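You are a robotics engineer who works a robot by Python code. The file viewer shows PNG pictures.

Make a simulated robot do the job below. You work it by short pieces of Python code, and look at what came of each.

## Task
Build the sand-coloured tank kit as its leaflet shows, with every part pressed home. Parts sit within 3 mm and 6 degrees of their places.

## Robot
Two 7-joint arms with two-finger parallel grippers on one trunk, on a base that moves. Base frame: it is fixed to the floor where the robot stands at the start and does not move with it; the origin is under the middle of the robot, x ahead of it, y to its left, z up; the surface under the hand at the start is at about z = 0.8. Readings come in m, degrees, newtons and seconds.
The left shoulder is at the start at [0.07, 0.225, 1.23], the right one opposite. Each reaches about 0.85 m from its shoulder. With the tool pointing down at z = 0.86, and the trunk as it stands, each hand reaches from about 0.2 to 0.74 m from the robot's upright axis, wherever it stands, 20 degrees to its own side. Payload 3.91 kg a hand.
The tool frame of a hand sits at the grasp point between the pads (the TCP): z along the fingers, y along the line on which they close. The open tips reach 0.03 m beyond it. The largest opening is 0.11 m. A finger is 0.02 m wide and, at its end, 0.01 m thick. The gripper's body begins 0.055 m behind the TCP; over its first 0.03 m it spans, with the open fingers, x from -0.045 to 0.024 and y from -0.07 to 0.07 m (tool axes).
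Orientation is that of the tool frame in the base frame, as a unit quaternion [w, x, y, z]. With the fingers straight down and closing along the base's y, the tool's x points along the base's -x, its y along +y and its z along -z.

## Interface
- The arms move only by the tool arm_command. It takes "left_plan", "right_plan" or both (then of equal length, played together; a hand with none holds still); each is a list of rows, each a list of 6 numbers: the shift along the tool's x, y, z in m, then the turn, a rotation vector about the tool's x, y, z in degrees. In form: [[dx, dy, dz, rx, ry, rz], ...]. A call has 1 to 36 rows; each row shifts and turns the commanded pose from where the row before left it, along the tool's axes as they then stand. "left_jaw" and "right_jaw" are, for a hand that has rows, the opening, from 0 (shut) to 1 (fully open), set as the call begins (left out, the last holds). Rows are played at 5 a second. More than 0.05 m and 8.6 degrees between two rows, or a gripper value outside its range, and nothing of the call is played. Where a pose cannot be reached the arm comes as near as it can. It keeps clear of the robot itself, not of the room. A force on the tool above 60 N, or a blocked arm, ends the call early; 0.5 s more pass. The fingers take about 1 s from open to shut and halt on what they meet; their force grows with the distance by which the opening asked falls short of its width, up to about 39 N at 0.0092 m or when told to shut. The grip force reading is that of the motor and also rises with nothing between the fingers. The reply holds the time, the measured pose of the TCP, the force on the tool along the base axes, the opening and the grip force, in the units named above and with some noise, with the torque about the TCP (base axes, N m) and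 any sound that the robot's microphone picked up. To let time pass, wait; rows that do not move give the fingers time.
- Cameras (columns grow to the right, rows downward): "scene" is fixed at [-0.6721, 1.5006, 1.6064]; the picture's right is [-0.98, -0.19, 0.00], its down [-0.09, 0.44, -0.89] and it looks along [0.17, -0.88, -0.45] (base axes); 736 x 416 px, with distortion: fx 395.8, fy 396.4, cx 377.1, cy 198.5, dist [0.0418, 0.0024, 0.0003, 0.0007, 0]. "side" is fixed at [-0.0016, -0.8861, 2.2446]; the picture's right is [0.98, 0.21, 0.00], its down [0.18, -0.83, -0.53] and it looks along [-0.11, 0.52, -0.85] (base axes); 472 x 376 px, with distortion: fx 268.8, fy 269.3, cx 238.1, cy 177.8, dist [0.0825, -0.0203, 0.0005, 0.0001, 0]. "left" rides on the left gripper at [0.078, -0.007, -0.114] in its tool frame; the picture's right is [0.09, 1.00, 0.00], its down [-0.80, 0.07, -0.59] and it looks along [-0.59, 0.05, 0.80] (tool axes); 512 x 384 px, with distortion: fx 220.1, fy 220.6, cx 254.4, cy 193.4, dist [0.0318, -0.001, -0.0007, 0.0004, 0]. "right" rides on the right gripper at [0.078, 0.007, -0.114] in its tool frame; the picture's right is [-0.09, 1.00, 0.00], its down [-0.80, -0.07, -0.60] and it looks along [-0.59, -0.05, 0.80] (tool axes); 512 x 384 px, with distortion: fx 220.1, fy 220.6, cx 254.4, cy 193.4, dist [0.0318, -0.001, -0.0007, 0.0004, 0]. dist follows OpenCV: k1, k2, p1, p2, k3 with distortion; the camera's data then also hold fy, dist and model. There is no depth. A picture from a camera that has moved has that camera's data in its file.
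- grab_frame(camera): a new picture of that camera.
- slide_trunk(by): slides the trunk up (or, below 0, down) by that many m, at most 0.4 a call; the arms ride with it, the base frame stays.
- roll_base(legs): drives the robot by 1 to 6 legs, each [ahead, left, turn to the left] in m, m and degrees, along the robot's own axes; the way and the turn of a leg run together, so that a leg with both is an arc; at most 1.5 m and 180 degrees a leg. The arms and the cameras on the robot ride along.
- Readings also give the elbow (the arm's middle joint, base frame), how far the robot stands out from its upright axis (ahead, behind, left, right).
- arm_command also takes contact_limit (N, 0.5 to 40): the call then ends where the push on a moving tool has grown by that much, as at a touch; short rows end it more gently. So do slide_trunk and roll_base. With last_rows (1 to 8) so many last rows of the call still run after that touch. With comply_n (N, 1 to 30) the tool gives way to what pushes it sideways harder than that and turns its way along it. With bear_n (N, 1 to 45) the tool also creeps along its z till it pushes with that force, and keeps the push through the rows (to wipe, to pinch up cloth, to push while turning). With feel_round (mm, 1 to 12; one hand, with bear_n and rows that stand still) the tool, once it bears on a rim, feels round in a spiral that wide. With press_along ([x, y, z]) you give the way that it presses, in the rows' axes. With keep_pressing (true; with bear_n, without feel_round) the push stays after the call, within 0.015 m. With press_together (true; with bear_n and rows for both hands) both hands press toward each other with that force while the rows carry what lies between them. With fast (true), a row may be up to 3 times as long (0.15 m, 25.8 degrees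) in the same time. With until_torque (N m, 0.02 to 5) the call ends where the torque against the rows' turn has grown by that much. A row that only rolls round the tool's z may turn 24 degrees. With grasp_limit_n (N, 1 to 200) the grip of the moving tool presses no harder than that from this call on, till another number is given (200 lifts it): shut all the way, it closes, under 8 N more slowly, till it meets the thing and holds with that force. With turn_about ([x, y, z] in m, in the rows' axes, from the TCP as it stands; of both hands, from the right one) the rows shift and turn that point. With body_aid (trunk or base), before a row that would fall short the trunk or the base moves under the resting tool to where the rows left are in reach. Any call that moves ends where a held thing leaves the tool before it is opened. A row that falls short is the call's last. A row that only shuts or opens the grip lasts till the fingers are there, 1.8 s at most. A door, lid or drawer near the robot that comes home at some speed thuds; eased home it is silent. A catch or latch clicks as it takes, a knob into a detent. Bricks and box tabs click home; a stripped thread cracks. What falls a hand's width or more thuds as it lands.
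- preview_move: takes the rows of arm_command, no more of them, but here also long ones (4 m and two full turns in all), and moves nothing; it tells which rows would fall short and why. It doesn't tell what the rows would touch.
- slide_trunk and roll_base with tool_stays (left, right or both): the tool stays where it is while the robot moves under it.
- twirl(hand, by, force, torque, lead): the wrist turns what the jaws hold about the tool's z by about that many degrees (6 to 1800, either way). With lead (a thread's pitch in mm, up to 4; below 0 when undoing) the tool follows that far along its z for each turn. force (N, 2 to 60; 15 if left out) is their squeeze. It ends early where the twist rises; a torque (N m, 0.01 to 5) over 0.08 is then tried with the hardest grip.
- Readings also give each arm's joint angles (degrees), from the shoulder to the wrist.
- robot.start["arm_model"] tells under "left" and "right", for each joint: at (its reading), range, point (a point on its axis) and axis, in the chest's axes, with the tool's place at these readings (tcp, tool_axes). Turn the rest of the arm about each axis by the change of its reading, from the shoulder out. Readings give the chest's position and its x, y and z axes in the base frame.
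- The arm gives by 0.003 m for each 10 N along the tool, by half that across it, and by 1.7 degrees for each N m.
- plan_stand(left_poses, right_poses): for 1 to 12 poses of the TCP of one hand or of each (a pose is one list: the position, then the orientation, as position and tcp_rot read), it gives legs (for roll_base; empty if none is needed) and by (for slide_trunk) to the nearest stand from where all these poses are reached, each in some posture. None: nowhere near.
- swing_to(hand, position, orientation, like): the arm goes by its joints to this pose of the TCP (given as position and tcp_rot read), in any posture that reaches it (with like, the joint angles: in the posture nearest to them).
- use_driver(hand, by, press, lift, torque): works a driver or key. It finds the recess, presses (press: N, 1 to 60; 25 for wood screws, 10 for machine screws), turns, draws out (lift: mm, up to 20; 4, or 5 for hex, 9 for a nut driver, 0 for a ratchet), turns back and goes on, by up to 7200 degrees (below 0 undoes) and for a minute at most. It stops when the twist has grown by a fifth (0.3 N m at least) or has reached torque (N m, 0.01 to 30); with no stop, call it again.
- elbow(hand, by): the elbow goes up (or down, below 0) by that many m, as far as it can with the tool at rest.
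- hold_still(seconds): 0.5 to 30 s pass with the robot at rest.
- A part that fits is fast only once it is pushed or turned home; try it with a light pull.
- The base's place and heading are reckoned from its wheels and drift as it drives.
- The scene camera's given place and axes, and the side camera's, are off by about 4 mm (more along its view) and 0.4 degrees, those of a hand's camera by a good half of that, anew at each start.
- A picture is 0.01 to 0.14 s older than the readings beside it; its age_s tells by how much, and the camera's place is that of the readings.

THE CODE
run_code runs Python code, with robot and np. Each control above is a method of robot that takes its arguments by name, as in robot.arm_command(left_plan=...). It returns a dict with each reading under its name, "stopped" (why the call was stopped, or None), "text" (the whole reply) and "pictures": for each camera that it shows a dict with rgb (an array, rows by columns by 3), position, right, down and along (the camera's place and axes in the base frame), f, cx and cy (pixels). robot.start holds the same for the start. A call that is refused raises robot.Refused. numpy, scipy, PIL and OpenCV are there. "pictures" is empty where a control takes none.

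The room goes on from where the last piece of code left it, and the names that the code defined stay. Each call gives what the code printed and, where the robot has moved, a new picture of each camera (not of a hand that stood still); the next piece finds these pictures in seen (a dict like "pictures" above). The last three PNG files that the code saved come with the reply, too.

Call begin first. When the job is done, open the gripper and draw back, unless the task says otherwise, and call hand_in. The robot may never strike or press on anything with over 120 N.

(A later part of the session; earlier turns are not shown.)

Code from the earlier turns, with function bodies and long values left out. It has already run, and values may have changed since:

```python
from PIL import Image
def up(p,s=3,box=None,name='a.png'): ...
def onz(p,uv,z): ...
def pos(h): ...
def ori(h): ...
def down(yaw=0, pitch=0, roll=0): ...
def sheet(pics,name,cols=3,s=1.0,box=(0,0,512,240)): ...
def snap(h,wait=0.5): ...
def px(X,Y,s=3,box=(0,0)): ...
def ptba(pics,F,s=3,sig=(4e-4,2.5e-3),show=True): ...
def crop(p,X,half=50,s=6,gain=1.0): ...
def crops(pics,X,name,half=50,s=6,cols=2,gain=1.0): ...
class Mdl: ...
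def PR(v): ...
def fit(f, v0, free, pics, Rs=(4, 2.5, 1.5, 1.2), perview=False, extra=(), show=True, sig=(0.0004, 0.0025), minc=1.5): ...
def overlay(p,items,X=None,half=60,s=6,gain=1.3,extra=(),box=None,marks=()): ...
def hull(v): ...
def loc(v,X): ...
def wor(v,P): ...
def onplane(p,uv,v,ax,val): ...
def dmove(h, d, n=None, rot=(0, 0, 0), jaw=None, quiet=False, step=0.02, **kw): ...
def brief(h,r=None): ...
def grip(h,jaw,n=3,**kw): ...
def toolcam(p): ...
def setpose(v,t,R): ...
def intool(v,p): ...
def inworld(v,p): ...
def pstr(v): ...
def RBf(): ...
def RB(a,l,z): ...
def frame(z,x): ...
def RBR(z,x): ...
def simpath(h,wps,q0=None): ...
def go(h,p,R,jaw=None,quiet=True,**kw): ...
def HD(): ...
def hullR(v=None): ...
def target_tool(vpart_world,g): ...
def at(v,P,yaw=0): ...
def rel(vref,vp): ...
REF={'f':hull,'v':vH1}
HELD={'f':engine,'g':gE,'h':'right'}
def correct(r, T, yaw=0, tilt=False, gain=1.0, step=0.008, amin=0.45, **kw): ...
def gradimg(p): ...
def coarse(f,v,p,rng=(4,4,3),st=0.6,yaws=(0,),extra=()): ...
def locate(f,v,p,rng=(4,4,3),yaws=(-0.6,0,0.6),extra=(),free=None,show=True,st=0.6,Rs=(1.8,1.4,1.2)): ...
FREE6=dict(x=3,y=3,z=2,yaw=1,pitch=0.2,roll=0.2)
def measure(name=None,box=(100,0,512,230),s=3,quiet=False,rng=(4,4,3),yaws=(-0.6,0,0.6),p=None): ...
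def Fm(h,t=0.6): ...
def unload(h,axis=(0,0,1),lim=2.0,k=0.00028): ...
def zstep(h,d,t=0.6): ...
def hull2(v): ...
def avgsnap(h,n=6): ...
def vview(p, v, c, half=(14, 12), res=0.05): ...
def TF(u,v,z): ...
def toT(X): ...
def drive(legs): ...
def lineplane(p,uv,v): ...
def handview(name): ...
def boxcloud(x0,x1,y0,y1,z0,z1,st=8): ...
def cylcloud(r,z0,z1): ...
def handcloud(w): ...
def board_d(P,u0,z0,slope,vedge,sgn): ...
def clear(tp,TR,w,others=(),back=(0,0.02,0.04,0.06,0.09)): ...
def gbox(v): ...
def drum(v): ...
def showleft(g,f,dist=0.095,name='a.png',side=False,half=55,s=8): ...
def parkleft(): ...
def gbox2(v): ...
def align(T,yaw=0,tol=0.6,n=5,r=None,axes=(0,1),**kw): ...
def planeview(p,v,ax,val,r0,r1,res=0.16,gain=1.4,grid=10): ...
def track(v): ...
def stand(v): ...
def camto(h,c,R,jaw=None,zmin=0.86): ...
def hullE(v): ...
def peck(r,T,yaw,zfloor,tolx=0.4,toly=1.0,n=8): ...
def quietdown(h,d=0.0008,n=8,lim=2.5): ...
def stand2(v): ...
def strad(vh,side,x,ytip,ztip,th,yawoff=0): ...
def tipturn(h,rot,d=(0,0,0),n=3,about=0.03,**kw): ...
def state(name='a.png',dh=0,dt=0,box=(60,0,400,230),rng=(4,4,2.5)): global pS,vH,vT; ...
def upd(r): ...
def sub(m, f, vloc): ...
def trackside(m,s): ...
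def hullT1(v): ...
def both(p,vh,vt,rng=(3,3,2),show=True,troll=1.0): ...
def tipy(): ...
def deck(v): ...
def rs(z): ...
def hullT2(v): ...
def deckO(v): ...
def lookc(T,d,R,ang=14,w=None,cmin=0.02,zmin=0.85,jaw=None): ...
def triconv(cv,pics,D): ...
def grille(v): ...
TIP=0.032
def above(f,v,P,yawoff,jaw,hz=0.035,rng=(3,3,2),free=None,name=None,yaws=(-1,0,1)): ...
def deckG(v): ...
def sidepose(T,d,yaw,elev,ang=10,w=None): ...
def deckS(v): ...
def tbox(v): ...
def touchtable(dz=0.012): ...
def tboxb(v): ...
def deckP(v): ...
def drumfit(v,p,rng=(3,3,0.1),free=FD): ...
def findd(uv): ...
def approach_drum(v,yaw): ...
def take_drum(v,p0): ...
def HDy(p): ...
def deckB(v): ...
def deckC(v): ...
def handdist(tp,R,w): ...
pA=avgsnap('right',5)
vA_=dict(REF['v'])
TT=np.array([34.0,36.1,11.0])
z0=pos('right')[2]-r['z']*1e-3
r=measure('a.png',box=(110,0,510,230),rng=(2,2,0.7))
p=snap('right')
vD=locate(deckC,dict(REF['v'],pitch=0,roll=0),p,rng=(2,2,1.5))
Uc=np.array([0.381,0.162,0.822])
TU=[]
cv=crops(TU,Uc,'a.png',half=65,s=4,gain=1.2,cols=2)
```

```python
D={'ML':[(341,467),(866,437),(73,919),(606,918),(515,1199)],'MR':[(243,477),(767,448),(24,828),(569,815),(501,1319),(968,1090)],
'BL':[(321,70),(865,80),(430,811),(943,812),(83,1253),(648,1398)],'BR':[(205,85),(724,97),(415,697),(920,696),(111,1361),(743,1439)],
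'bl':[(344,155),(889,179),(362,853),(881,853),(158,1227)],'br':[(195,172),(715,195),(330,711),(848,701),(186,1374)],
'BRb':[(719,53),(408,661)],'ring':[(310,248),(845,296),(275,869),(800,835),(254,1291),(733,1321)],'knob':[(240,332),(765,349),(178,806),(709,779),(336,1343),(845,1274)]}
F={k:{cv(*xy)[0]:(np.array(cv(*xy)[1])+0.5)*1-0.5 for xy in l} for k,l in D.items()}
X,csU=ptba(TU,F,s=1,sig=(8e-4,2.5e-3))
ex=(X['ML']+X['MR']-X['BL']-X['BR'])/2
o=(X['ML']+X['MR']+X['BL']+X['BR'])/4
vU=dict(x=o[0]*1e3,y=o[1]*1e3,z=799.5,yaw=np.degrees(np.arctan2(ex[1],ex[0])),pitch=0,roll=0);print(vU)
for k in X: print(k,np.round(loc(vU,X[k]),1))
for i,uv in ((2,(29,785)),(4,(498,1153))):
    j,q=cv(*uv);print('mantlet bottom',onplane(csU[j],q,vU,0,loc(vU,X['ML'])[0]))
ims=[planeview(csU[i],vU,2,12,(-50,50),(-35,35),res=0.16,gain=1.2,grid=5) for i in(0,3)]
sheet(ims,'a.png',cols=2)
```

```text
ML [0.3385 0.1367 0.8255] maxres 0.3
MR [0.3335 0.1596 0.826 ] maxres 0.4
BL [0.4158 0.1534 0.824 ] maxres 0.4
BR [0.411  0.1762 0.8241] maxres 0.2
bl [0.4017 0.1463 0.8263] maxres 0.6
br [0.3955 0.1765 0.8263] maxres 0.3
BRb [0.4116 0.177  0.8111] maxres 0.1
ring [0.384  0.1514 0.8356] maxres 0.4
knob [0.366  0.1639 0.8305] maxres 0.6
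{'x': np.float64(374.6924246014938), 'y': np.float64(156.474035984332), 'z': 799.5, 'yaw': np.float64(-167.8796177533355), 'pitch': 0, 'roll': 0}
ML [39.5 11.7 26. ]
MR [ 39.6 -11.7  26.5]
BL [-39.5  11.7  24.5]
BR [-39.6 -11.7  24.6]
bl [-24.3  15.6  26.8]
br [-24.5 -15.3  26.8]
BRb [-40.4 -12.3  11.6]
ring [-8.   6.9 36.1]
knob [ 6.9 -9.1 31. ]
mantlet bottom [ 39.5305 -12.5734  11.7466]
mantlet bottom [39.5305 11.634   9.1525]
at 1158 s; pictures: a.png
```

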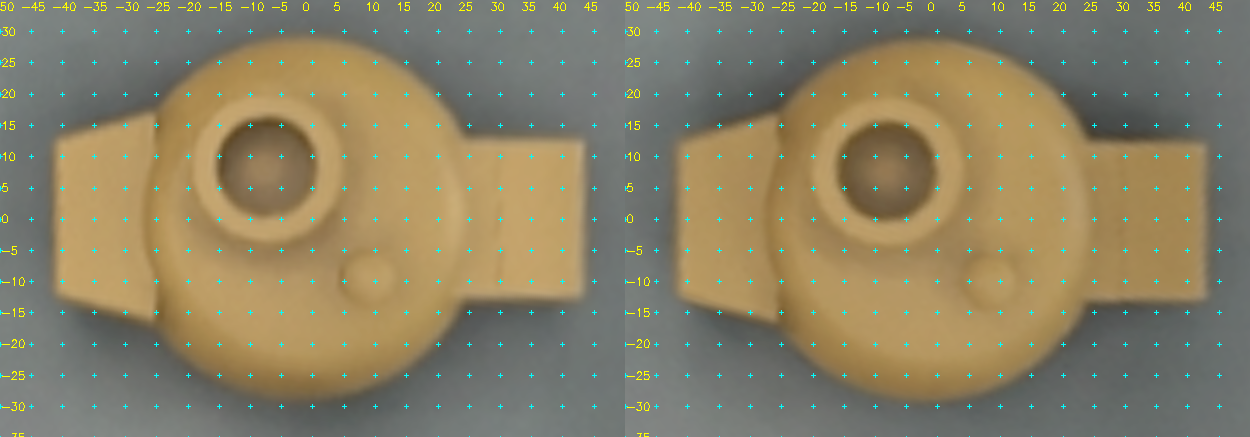

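```python
def turret(v):
    m=Mdl();xm=v['xm'];wm=v['wm'];zm=v['zm'];zb=v['zmb']
    for s in(-1,1):
        m.seg((27,s*wm,zm),(xm,s*wm,zm),6);m.seg((xm,s*wm,zm),(xm,s*wm,zb),5);m.seg((28,s*wm,zb),(xm,s*wm,zb),5)
        m.seg((v['xb'],s*v['wb'],v['zb']),(v['xb2'],s*v['wb2'],v['zb2']),6);m.seg((v['xb'],s*v['wb'],v['zb']),(v['xb'],s*v['wb'],v['zbb']),4)
    m.seg((xm,-wm,zm),(xm,wm,zm),8);m.seg((xm,-wm,zb),(xm,wm,zb),8)
    m.seg((v['xb'],-v['wb'],v['zb']),(v['xb'],v['wb'],v['zb']),8)
    m.circ((v['rx'],v['ry'],v['rz']),v['ri'],n=16);m.circ((v['rx'],v['ry'],v['rz']),v['ro'],n=16)
    m.circ((0,0,v['z0']),v['r0'],n=40)
    for a in(0.97,0.87,0.707,0.49,0.24):
        b=np.sqrt(1-a*a);m.block(-a*27.5,a*27.5,-b*27.5,b*27.5,v['z0']+0.5,12);m.block(-a*24.5,a*24.5,-b*24.5,b*24.5,12,24)
    m.block(15,xm-0.2,-wm+0.2,wm-0.2,zb+0.2,zm-0.2);m.block(v['xb']+0.2,-15,-v['wb']+0.2,v['wb']-0.2,v['zbb'],v['zb']-0.2)
    m.block(v['rx']-8,v['rx']+8,v['ry']-8,v['ry']+8,20,v['rz']-1.5)
    return m
vU2=dict(vU,**at(vU,(-2,0,0)));vU2.update(xm=41.5,wm=11.8,zm=26.3,zmb=10,xb=-37.6,wb=11.8,zb=24.6,xb2=-22.4,wb2=15.5,zb2=26.8,zbb=11.6,rx=-6,ry=7,rz=36.1,ri=7,ro=10.4,r0=29,z0=0)
fr=dict(x=1.5,y=1,yaw=1,xm=1.5,wm=0.5,zm=1,zmb=2,xb=1.5,wb=0.5,zb=1,wb2=0.5,zb2=1,rx=1.5,ry=0.5,rz=1,ri=0.5,ro=0.5,r0=1,z0=2)
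vU2,csU=fit(turret,vU2,fr,TU,Rs=(2.5,1.8,1.4,1.2),perview=True,sig=(8e-4,2.5e-3))
sheet([overlay(p,[(turret,vU2)],X=Uc,half=65,s=4,gain=1.2) for p in csU],'a.png',cols=2)
```

```text
n 629 med px 0.13 x=376.41(0.34) y=156.96(0.32) yaw=-168.09(0.07) xm=41.66(0.13) wm=11.85(0.04) zm=25.83(0.41) zmb=8.70(0.48) xb=-37.63(0.12) wb=11.69(0.08) zb=24.71(0.42) wb2=15.71(0.09) zb2=26.38(0.43) rx=-6.05(0.09) ry=6.95(0.04) rz=36.63(0.38) ri=7.06(0.03) ro=10.66(0.04) r0=29.91(0.08) z0=4.15(0.47)
at 1158 s; pictures: a.png
```

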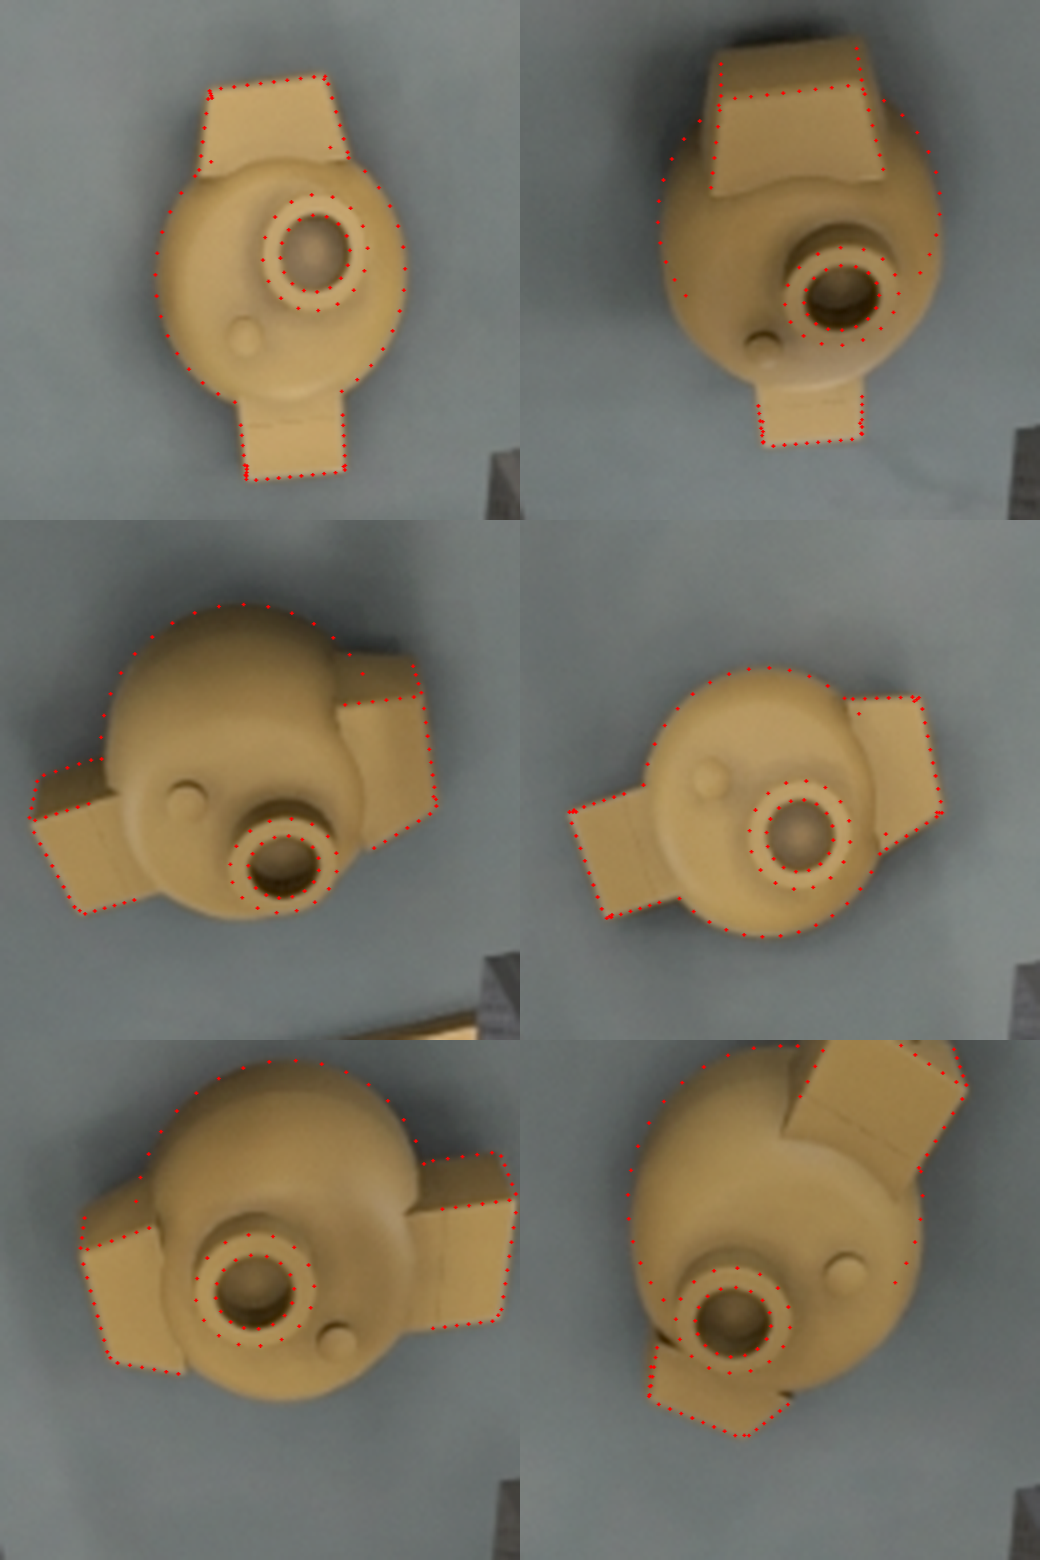

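```python
vU=vU2
go('right',pos('right')+[0,0,0.03],down(80))
FU=dict(x=3,y=3,z=1.0,yaw=2,pitch=0.2,roll=0.2)
vU1,p=above(turret,vU,(2.0,0,12.5),270,0.86,hz=0.035,free=FU)
vU=dict(vU1,pitch=0,roll=0)
go('right',wor(vU,(2,0,12.5))+[0,0,TIP],down(vU['yaw']+270),contact_limit=4)
p=avgsnap('right',3);v1=locate(turret,vU,p,(2,2,1),free=FU);print('tcp in part',loc(v1,p['tp']))
Image.fromarray(overlay(p,[(turret,v1)],X=wor(v1,(0,0,15)),half=95,s=5,gain=1.3)).save('a.png')
```

```text
clear 0.07900000000000007
n 100 med px 0.12 x=377.33(0.09) y=156.55(0.13) z=799.67(0.23) yaw=-168.07(0.12) pitch=0.00(0.15) roll=-0.13(0.15)
shift x=-0.81 y=0.59 z=0.17 yaw=0.02 pitch=0.00 roll=-0.13
n 98 med px 0.15 x=376.47(0.08) y=157.65(0.10) z=799.11(0.16) yaw=-167.93(0.13) pitch=-0.02(0.14) roll=-0.08(0.14)
tcp in part [ 1.8165 -0.598  44.9873]
at 1164 s; pictures: scene, right, side, a.png
```

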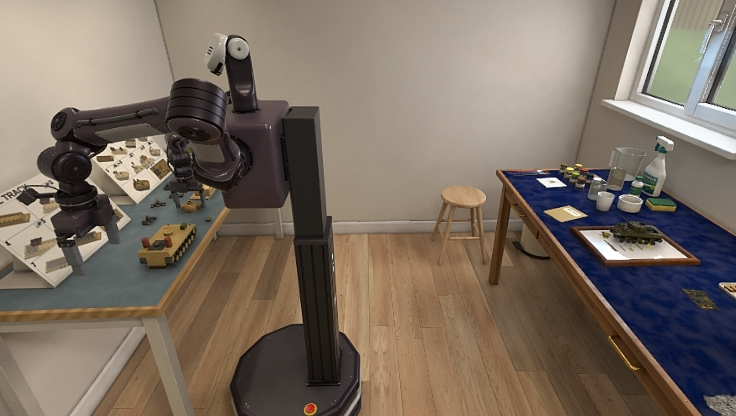

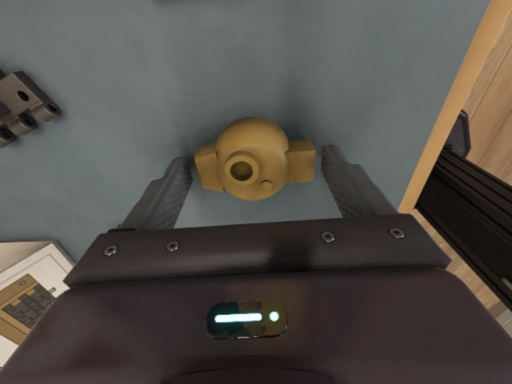

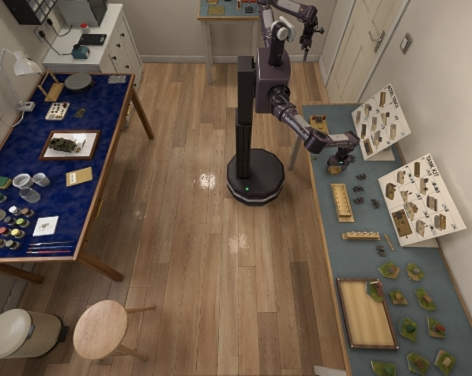

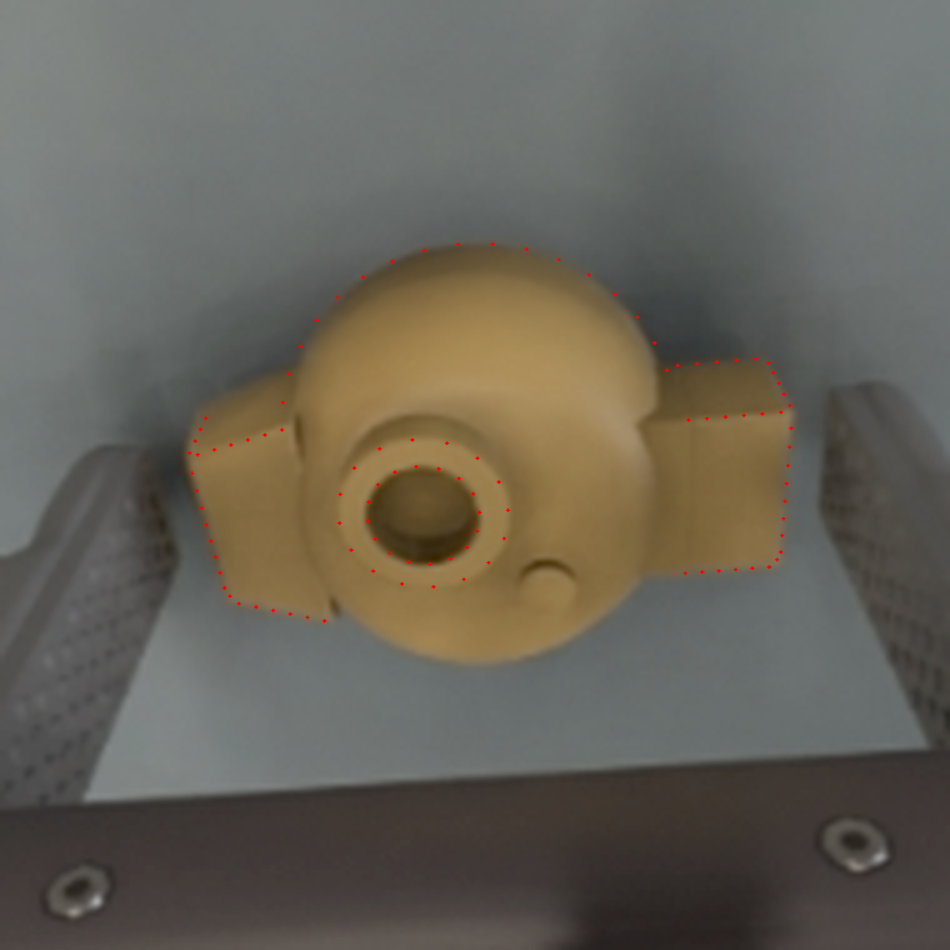

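```python
Ru=PR(v1)[1]
dmove('right',Ru@np.array([0,0.0005,-0.004]),3,quiet=True)
grip('right',0.0,3,grasp_limit_n=25)
p=avgsnap('right',3);v2=locate(turret,v1,p,(2,2,1),free=dict(FU,pitch=1,roll=1));gU=intool(v2,p);print(pstr(gU),Fm('right'))
dmove('right',[0,0,0.04],5,quiet=True)
p=avgsnap('right',3);v2=locate(turret,inworld(gU,p),p,(2,2,1),free=dict(FU,pitch=1,roll=1));gU=intool(v2,p);print(pstr(gU),Fm('right'))
Image.fromarray(overlay(p,[(turret,v2)],X=wor(v2,(0,0,15)),half=85,s=5,gain=1.3)).save('b.png')
go('right',pos('right')+[0,0,0.13],ori('right'))
go('right',RB(0.44,-0.05,1.08),down(191))
pl,pr,vw=showleft(gU,turret,dist=0.108)
pl=avgsnap('left',6)
c,o=crop(pl,wor(vw,(0,0,0)),half=70,s=7,gain=1.6);Image.fromarray(c).save('a.png');oU=o
```

```text
right p=[0.375  0.1565 0.84  ] z=[ 0. -0. -1.] yaw=101.9 F=[-0.8, -0.9, 1.9] M=[-0.01, -0.05, 0.0] w=0.0801 gf=22.5
n 79 med px 0.17 x=377.17(0.14) y=156.19(0.14) z=798.93(0.21) yaw=-168.26(0.17) pitch=0.49(0.23) roll=-0.10(0.21)
x=0.74 y=-2.05 z=41.07 yaw=90.24 pitch=-0.47 roll=179.87 [ 0.22 -0.53  1.99]
n 80 med px 0.20 x=376.72(0.14) y=156.63(0.13) z=837.49(0.21) yaw=-168.74(0.18) pitch=1.04(0.23) roll=0.29(0.21)
x=0.78 y=-2.49 z=41.41 yaw=90.77 pitch=-0.99 roll=-179.61 [0.03 0.02 0.08]
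at 1185 s; pictures: scene, right, left, side, b.png, a.png
```

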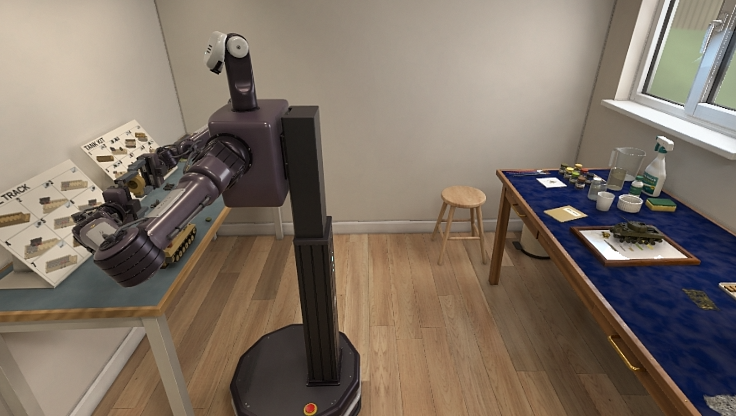

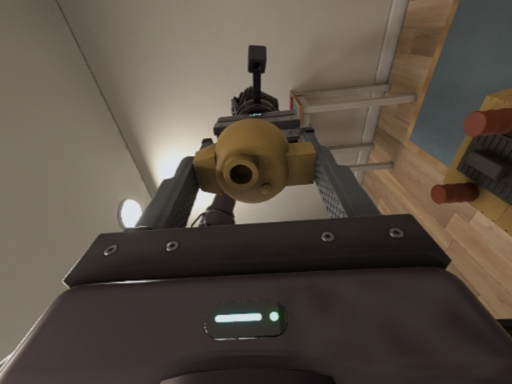

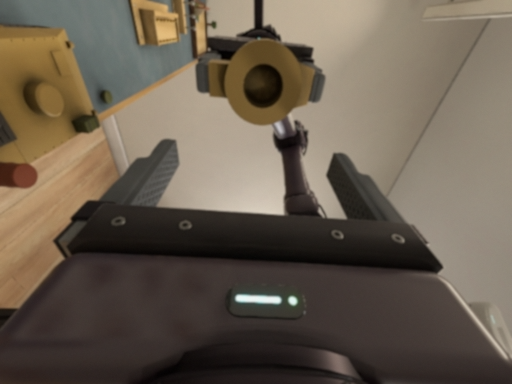

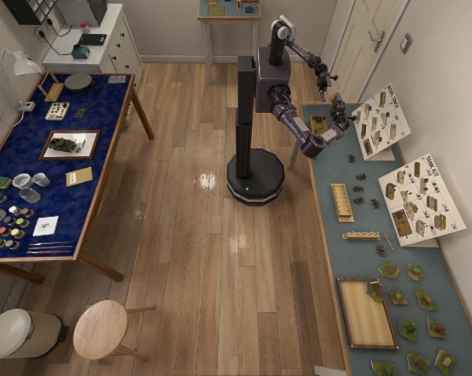

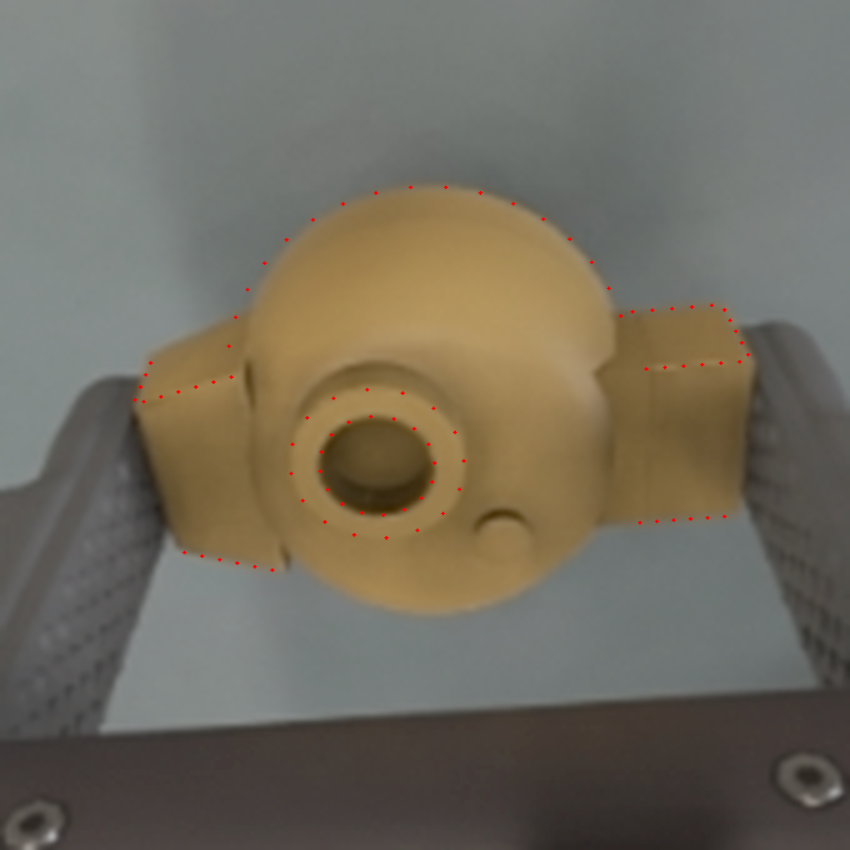

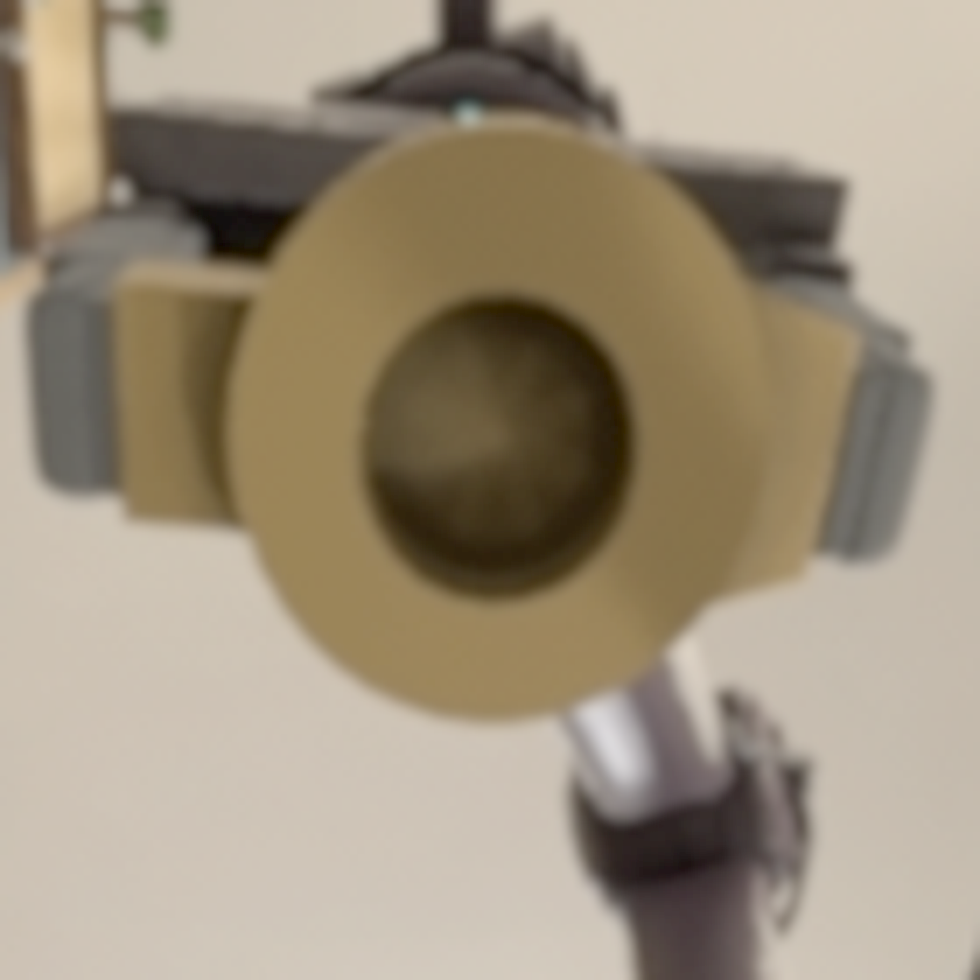

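```python
parkleft()
go('right',RB(0.44,-0.05,1.06),down(191))
gU.update(x=0.75,y=-2.2,z=41.2,yaw=90.3,pitch=-0.4,roll=180)
tp,TR=target_tool(at(vD,(112.1,0,70)),gU);go('right',tp,TR)
p=avgsnap('right',4);v2=locate(turret,inworld(gU,p),p,(1.5,1.5,1),free=dict(x=1,y=1,z=0.5,yaw=0.5,pitch=0.4,roll=0.4));print(pstr(intool(v2,p)))
Image.fromarray(overlay(p,[(turret,v2)],X=wor(v2,(0,0,15)),half=85,s=5,gain=1.3)).save('b.png')
gU2=intool(v2,p)
HELD.update(f=turret,g=gU,h='right');REF.update(f=deckC,v=vD,z=867.0)
r=measure(p=p,rng=(3,3,2))
correct(r,(112.1,0,24),0)
r=measure('a.png',box=(60,0,460,230),rng=(3,3,2))
```

```text
n 80 med px 0.16 x=269.20(0.15) y=451.19(0.13) z=935.95(0.21) yaw=-79.06(0.16) pitch=0.00(0.20) roll=0.40(0.19)
x=0.81 y=-2.33 z=41.13 yaw=90.25 pitch=-0.67 roll=-179.69
n 105 med px 0.07 x=246.76(0.10) y=561.35(0.09) z=868.42(0.22) yaw=-79.28(0.05) pitch=-0.01(0.10) roll=0.04(0.14)
  part in ref: x=112.55 y=1.55 z=67.44 yaw=0.17 pitch=-0.26 roll=0.05 F [-0.3, -0.3, 0.3]
n 87 med px 0.10 x=245.89(0.09) y=560.00(0.11) z=867.76(0.22) yaw=-79.19(0.04) pitch=0.13(0.10) roll=-0.04(0.13)
  part in ref: x=111.06 y=-0.46 z=25.77 yaw=0.15 pitch=-0.35 roll=0.05 F [-0.2, 0.4, -0.7]
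at 1199 s; pictures: scene, right, left, side, b.png, a.png
```

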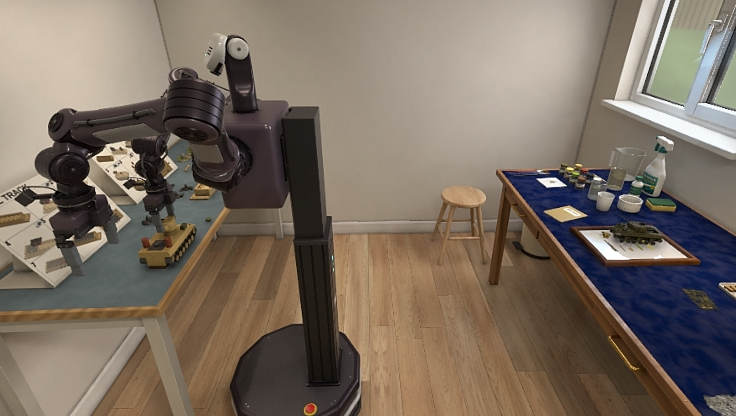

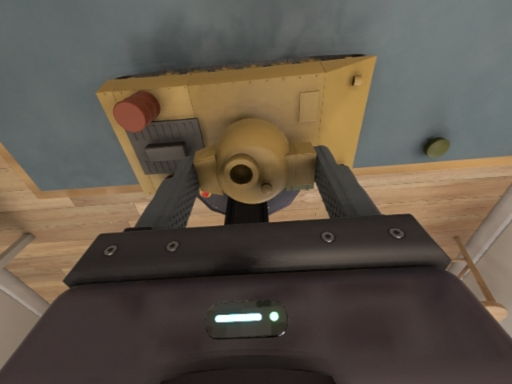

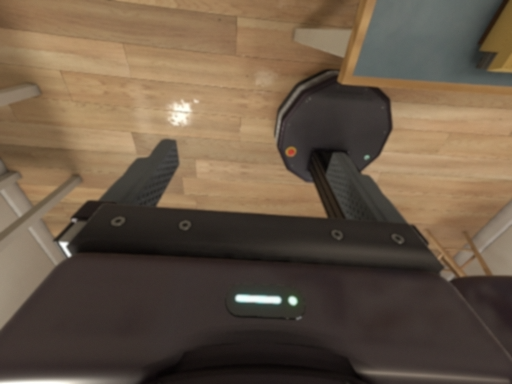

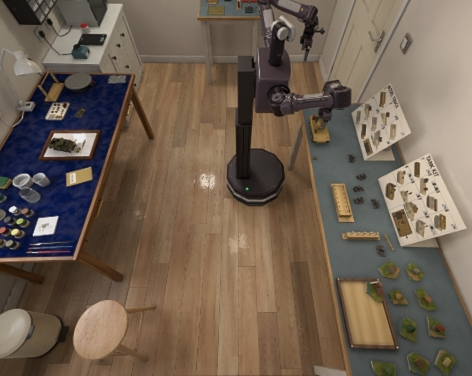

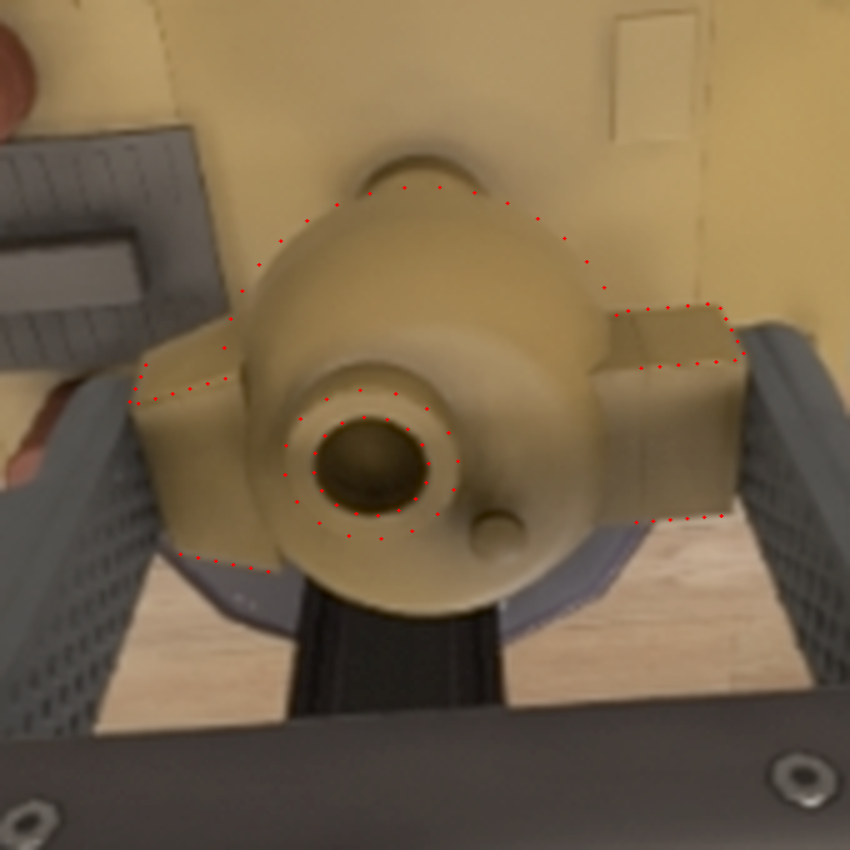

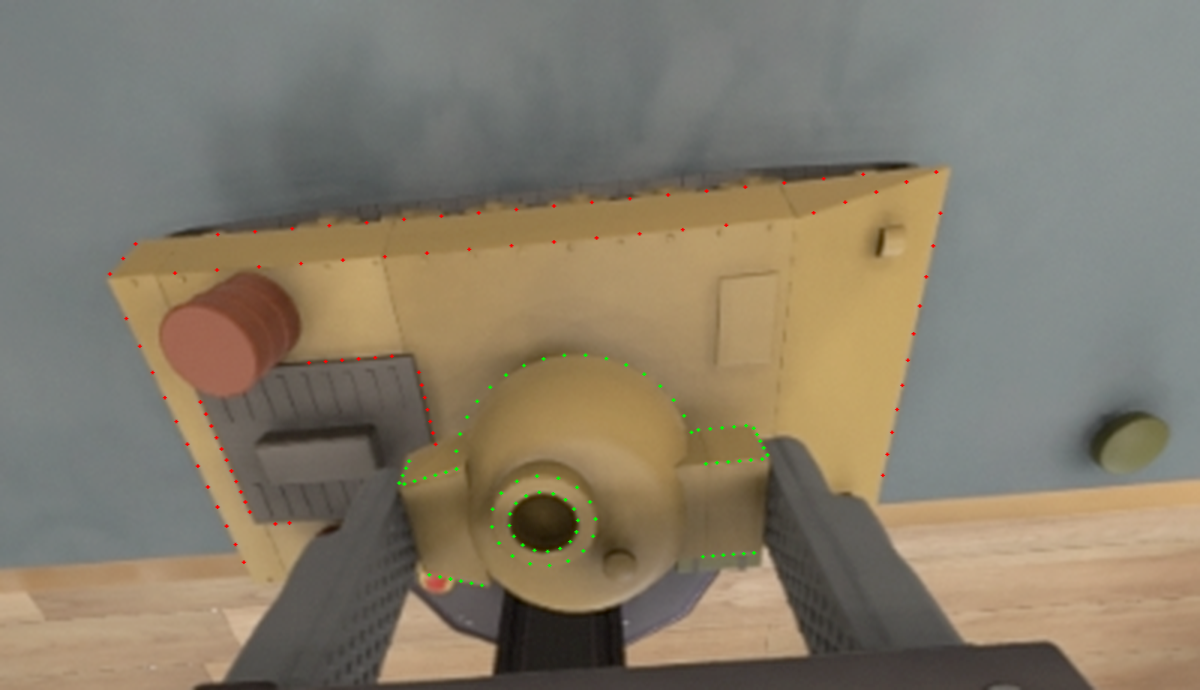

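```python
TT=np.array([112.1,0,13.0])
correct(r,TT+[0,0,1],0);r=measure(rng=(2.5,2.5,1.5))
for i in range(5):
    if np.hypot(r['x']-TT[0],r['y']-TT[1])<0.45 and r['z']<15: break
    correct(r,TT,0,gain=0.85);r=measure(quiet=True,rng=(2,2,1))
z0=pos('right')[2]-r['z']*1e-3
dmove('right',[0,0,-0.017],15,contact_limit=3.5)
print('base above deck',(pos('right')[2]-z0)*1e3,Fm('right'))
r=measure('a.png',box=(60,0,460,230),rng=(2,2,1))
```

```text
n 86 med px 0.15 x=245.89(0.10) y=560.40(0.14) z=866.77(0.23) yaw=-79.30(0.04) pitch=0.13(0.12) roll=-0.01(0.12)
  part in ref: x=112.91 y=0.40 z=14.36 yaw=0.15 pitch=-0.33 roll=0.11 F [-0.8, -0.2, 0.2]
  part in ref: x=111.03 y=-0.63 z=14.13 yaw=0.14 pitch=-0.31 roll=0.02 F [0.7, -0.2, -0.2]
  part in ref: x=112.06 y=-0.56 z=12.23 yaw=0.14 pitch=-0.29 roll=0.05 F [-0.1, 0.7, 0.5]
  part in ref: x=113.19 y=-0.15 z=13.27 yaw=0.11 pitch=-0.31 roll=0.14 F [0.0, -1.0, 0.0]
  part in ref: x=110.85 y=-0.07 z=12.21 yaw=0.14 pitch=-0.28 roll=0.10 F [-0.7, 0.1, -0.6]
  part in ref: x=111.86 y=-0.04 z=13.60 yaw=0.12 pitch=-0.32 roll=0.08 F [0.5, -0.2, 0.7]
   >> heard: snap
right p=[0.2684 0.4477 0.9097] z=[ 0.  0. -1.] yaw=191.1 F=[0.8, -0.6, -1.1] M=[0.07, 0.02, -0.01] w=0.0801 gf=23.4 | heard: snap / stopped in row 14 (right hand): the force on the tool changed by as much as was asked; the commanded pose now lies on the row's line, as far along as the tool got
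base above deck 0.6031779303155016 [ 1.07 -0.5  -0.46]
n 91 med px 0.15 x=246.67(0.10) y=559.66(0.14) z=867.54(0.22) yaw=-79.27(0.04) pitch=0.03(0.11) roll=0.05(0.11)
  part in ref: x=111.62 y=0.94 z=1.42 yaw=0.15 pitch=0.27 roll=0.16 F [2.0, 0.4, 0.3]
at 1211 s; pictures: scene, right, side, a.png
```

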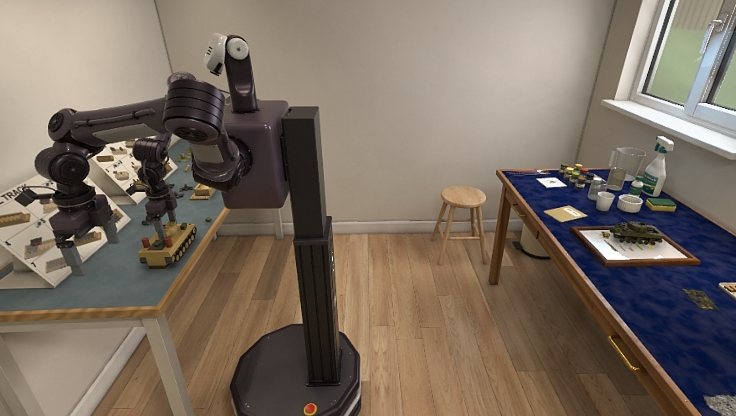

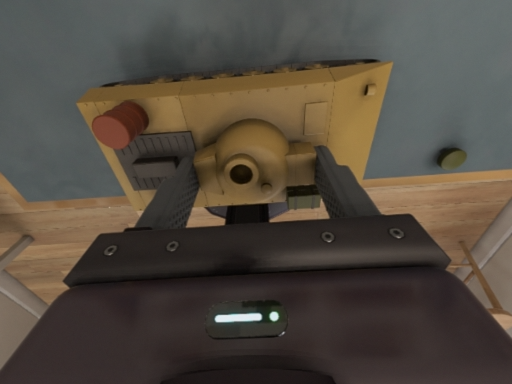

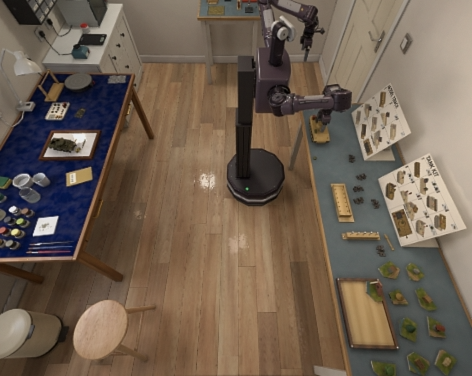

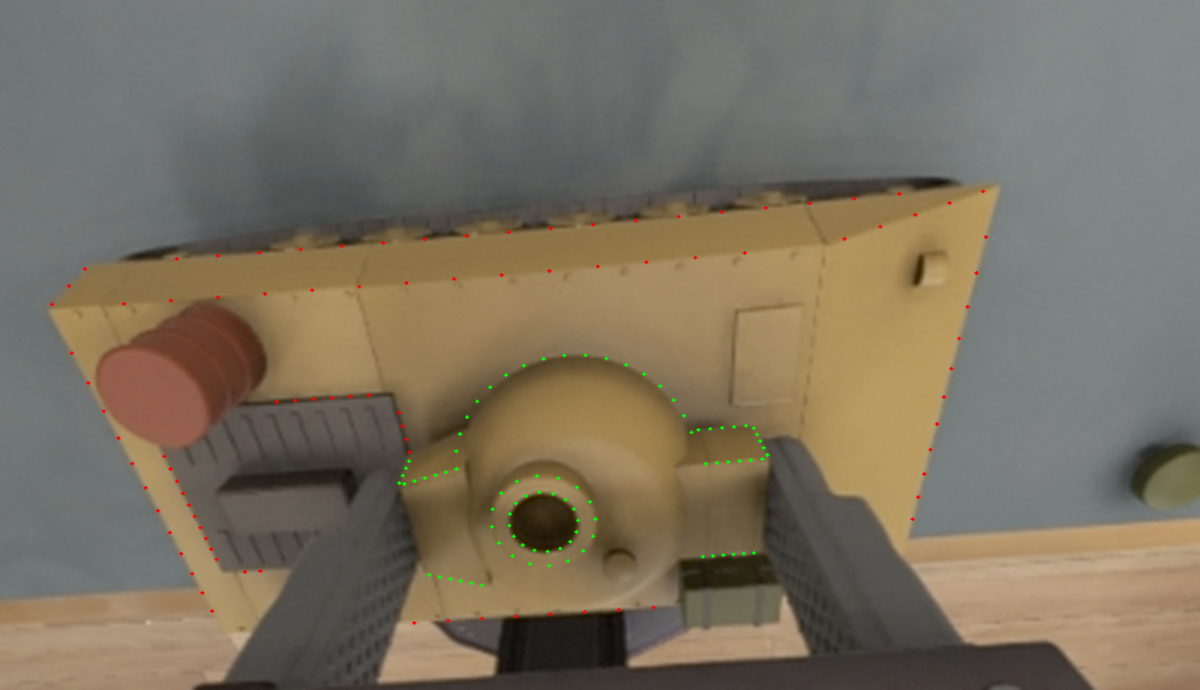

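```python
for i in range(6):
    f=zstep('right',0.0012)
    if f[2]>11: break
r=measure(rng=(2,2,1))
unload('right',lim=1.2)
grip('right',0.79,3)
dmove('right',[0,0,0.06],8,quiet=True)
p=avgsnap('right',3)
vUt=dict(vU,**at(REF['v'],(112.1,0,0.8)))
vD=locate(deckC,dict(REF['v'],pitch=0,roll=0),p,rng=(2,2,1.5),extra=[(turret,vUt)]);print(pstr(vD))
vUt=locate(turret,dict(vU,**at(vD,(112.1,0,0.8))),p,(1.5,1.5,1),free=dict(x=1,y=1,z=1,yaw=1));print('turret on deck',pstr(rel(vD,vUt)))
vD.update(pitch=0,roll=0)
Hc=onz(p,(440,135),0.808)
go('right',pos('right')+[0,0,0.02],ori('right'),jaw=0.4)
q=snap('right')
up(q,2.6,(0,0,512,240),'a.png');pH=q
```

```text
[0.267  0.4477 0.9095] [2.36 0.6  3.21] [0.32, -0.11, 0.0] []
[0.2671 0.4477 0.9095] [2.67 0.47 5.96] [0.31, 0.01, 0.0] []
[0.2674 0.4479 0.9094] [ 1.   -1.39  9.41] [0.26, 0.07, 0.0] []
[0.2672 0.4478 0.9092] [ 1.33 -2.73 12.07] [0.29, 0.07, 0.02] []
n 91 med px 0.13 x=245.93(0.11) y=559.89(0.18) z=866.62(0.26) yaw=-79.31(0.04) pitch=-0.00(0.14) roll=-0.01(0.11)
  part in ref: x=111.86 y=0.95 z=1.39 yaw=0.13 pitch=0.44 roll=0.14 F [0.3, -2.5, 11.8]
unloaded [ 0.65 -0.2  -0.48] [0.267  0.4487 0.9098]
right p=[0.2662 0.4489 0.9116] z=[-0.002 -0.004 -1.   ] yaw=191.3 F=[0.4, -0.4, 0.0] M=[0.01, 0.03, 0.0] w=0.0872 gf=0.2
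n 97 med px 0.10 x=246.68(0.11) y=560.71(0.14) z=867.10(0.29) yaw=-79.34(0.05) pitch=0.04(0.15) roll=0.05(0.14)
x=246.68 y=560.71 z=867.10 yaw=-79.34 pitch=0.04 roll=0.05
n 101 med px 0.14 x=267.64(0.10) y=450.66(0.05) z=868.10(0.25) yaw=-78.72(0.11)
turret on deck x=112.03 y=0.23 z=1.08 yaw=0.62 pitch=0.00 roll=-0.00
at 1228 s; pictures: scene, right, side, a.png
```

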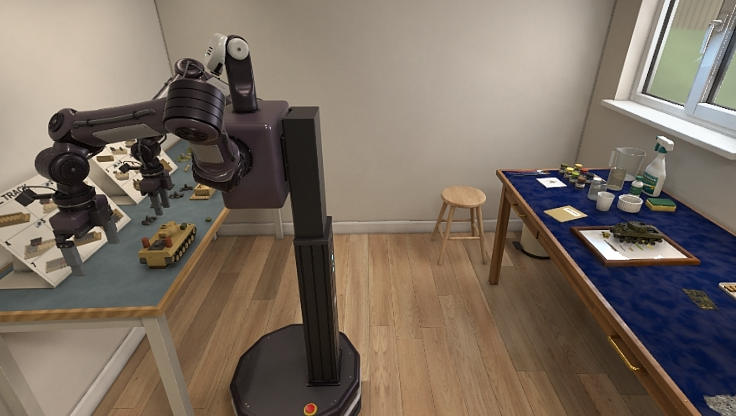

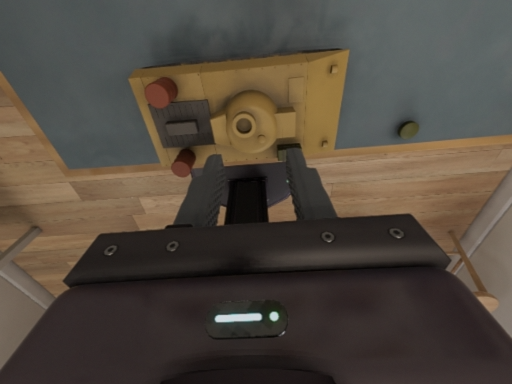

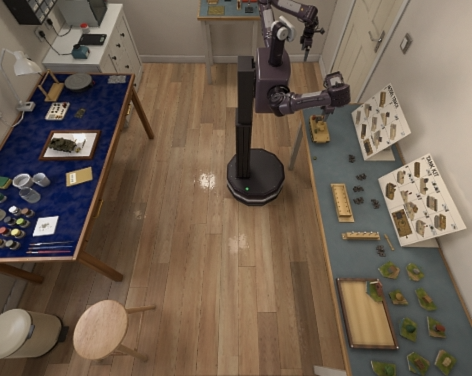

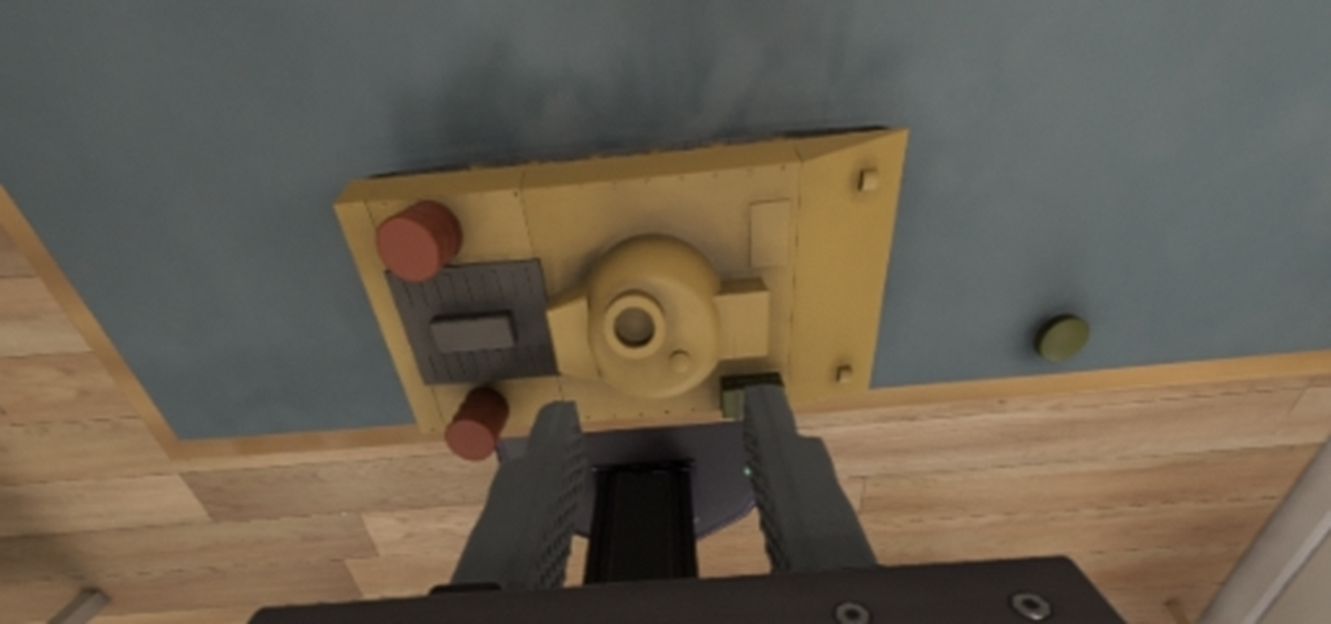

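```python
Hc=onz(pH,px(1063,338,2.6),0.811);print(Hc,toT(Hc),loc(vD,Hc));Hc[2]=0.807
HV=[]
go('right',[Hc[0],Hc[1],0.98],down(191))
for R,d in [(down(191,-10),0.205),(down(191,25),0.165),(down(120,40),0.16)]:
    q=lookc(Hc,d,R,zmin=0.835)
    if q is not None: HV.append(avgsnap('right',3))
cv=crops(HV,Hc,'a.png',half=32,s=9,gain=1.5,cols=2)
```

```text
[0.2558 0.2378 0.811 ] [0.3012 0.1768 0.811 ] [319.0377 -50.7751 -56.096 ]
too low 0.8334588041054901
too low 0.8344447980163475
at 1235 s; pictures: scene, right, side, a.png
```

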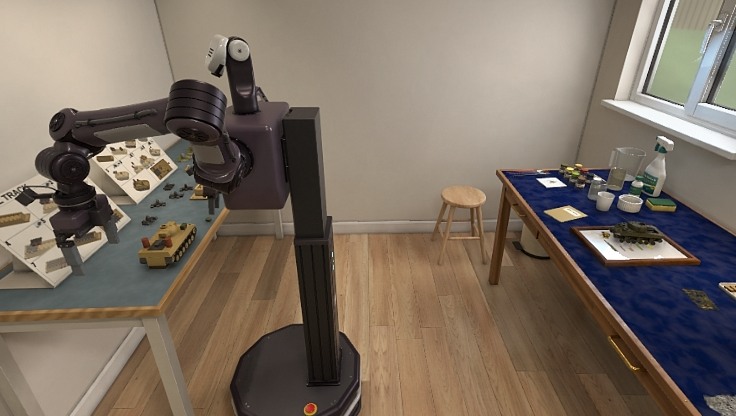

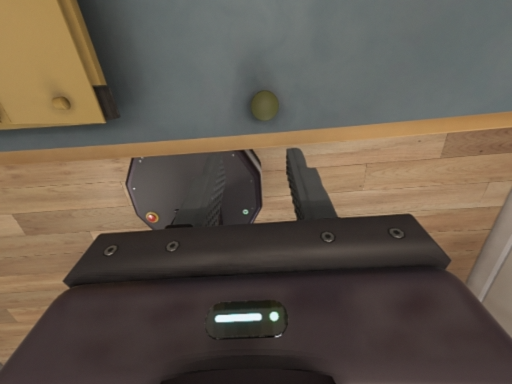

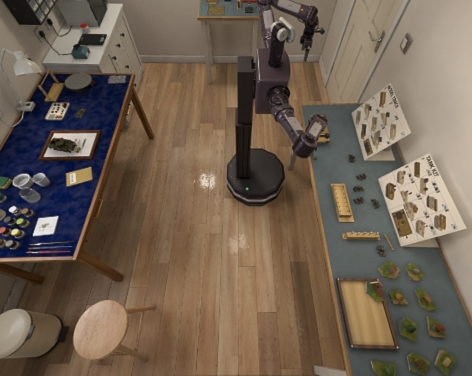

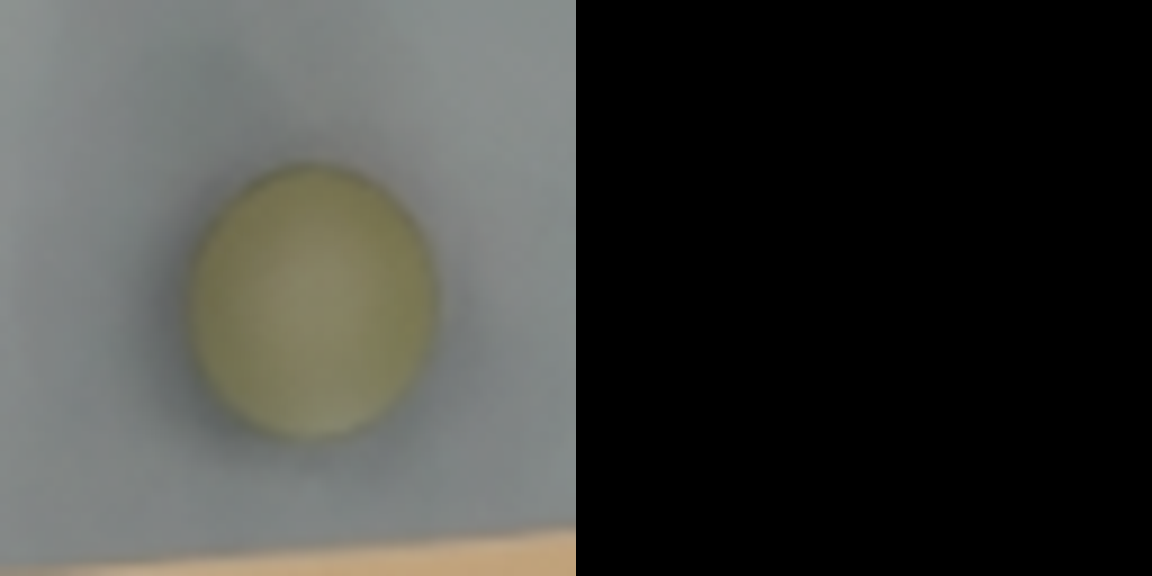

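```python
Hc=onz(HV[0],(264.3,105),0.811);Hc[2]=0.807
for R,d in [(down(191,22),0.175),(down(110,30),0.175),(down(110,58),0.17)]:
    q=lookc(Hc,d,R,ang=12,zmin=0.832)
    if q is not None: HV.append(avgsnap('right',3))
cv=crops(HV,Hc,'a.png',half=32,s=9,gain=1.5,cols=2)
```

```text
too near 0.01493270810257219
at 1241 s; pictures: scene, right, side, a.png
```

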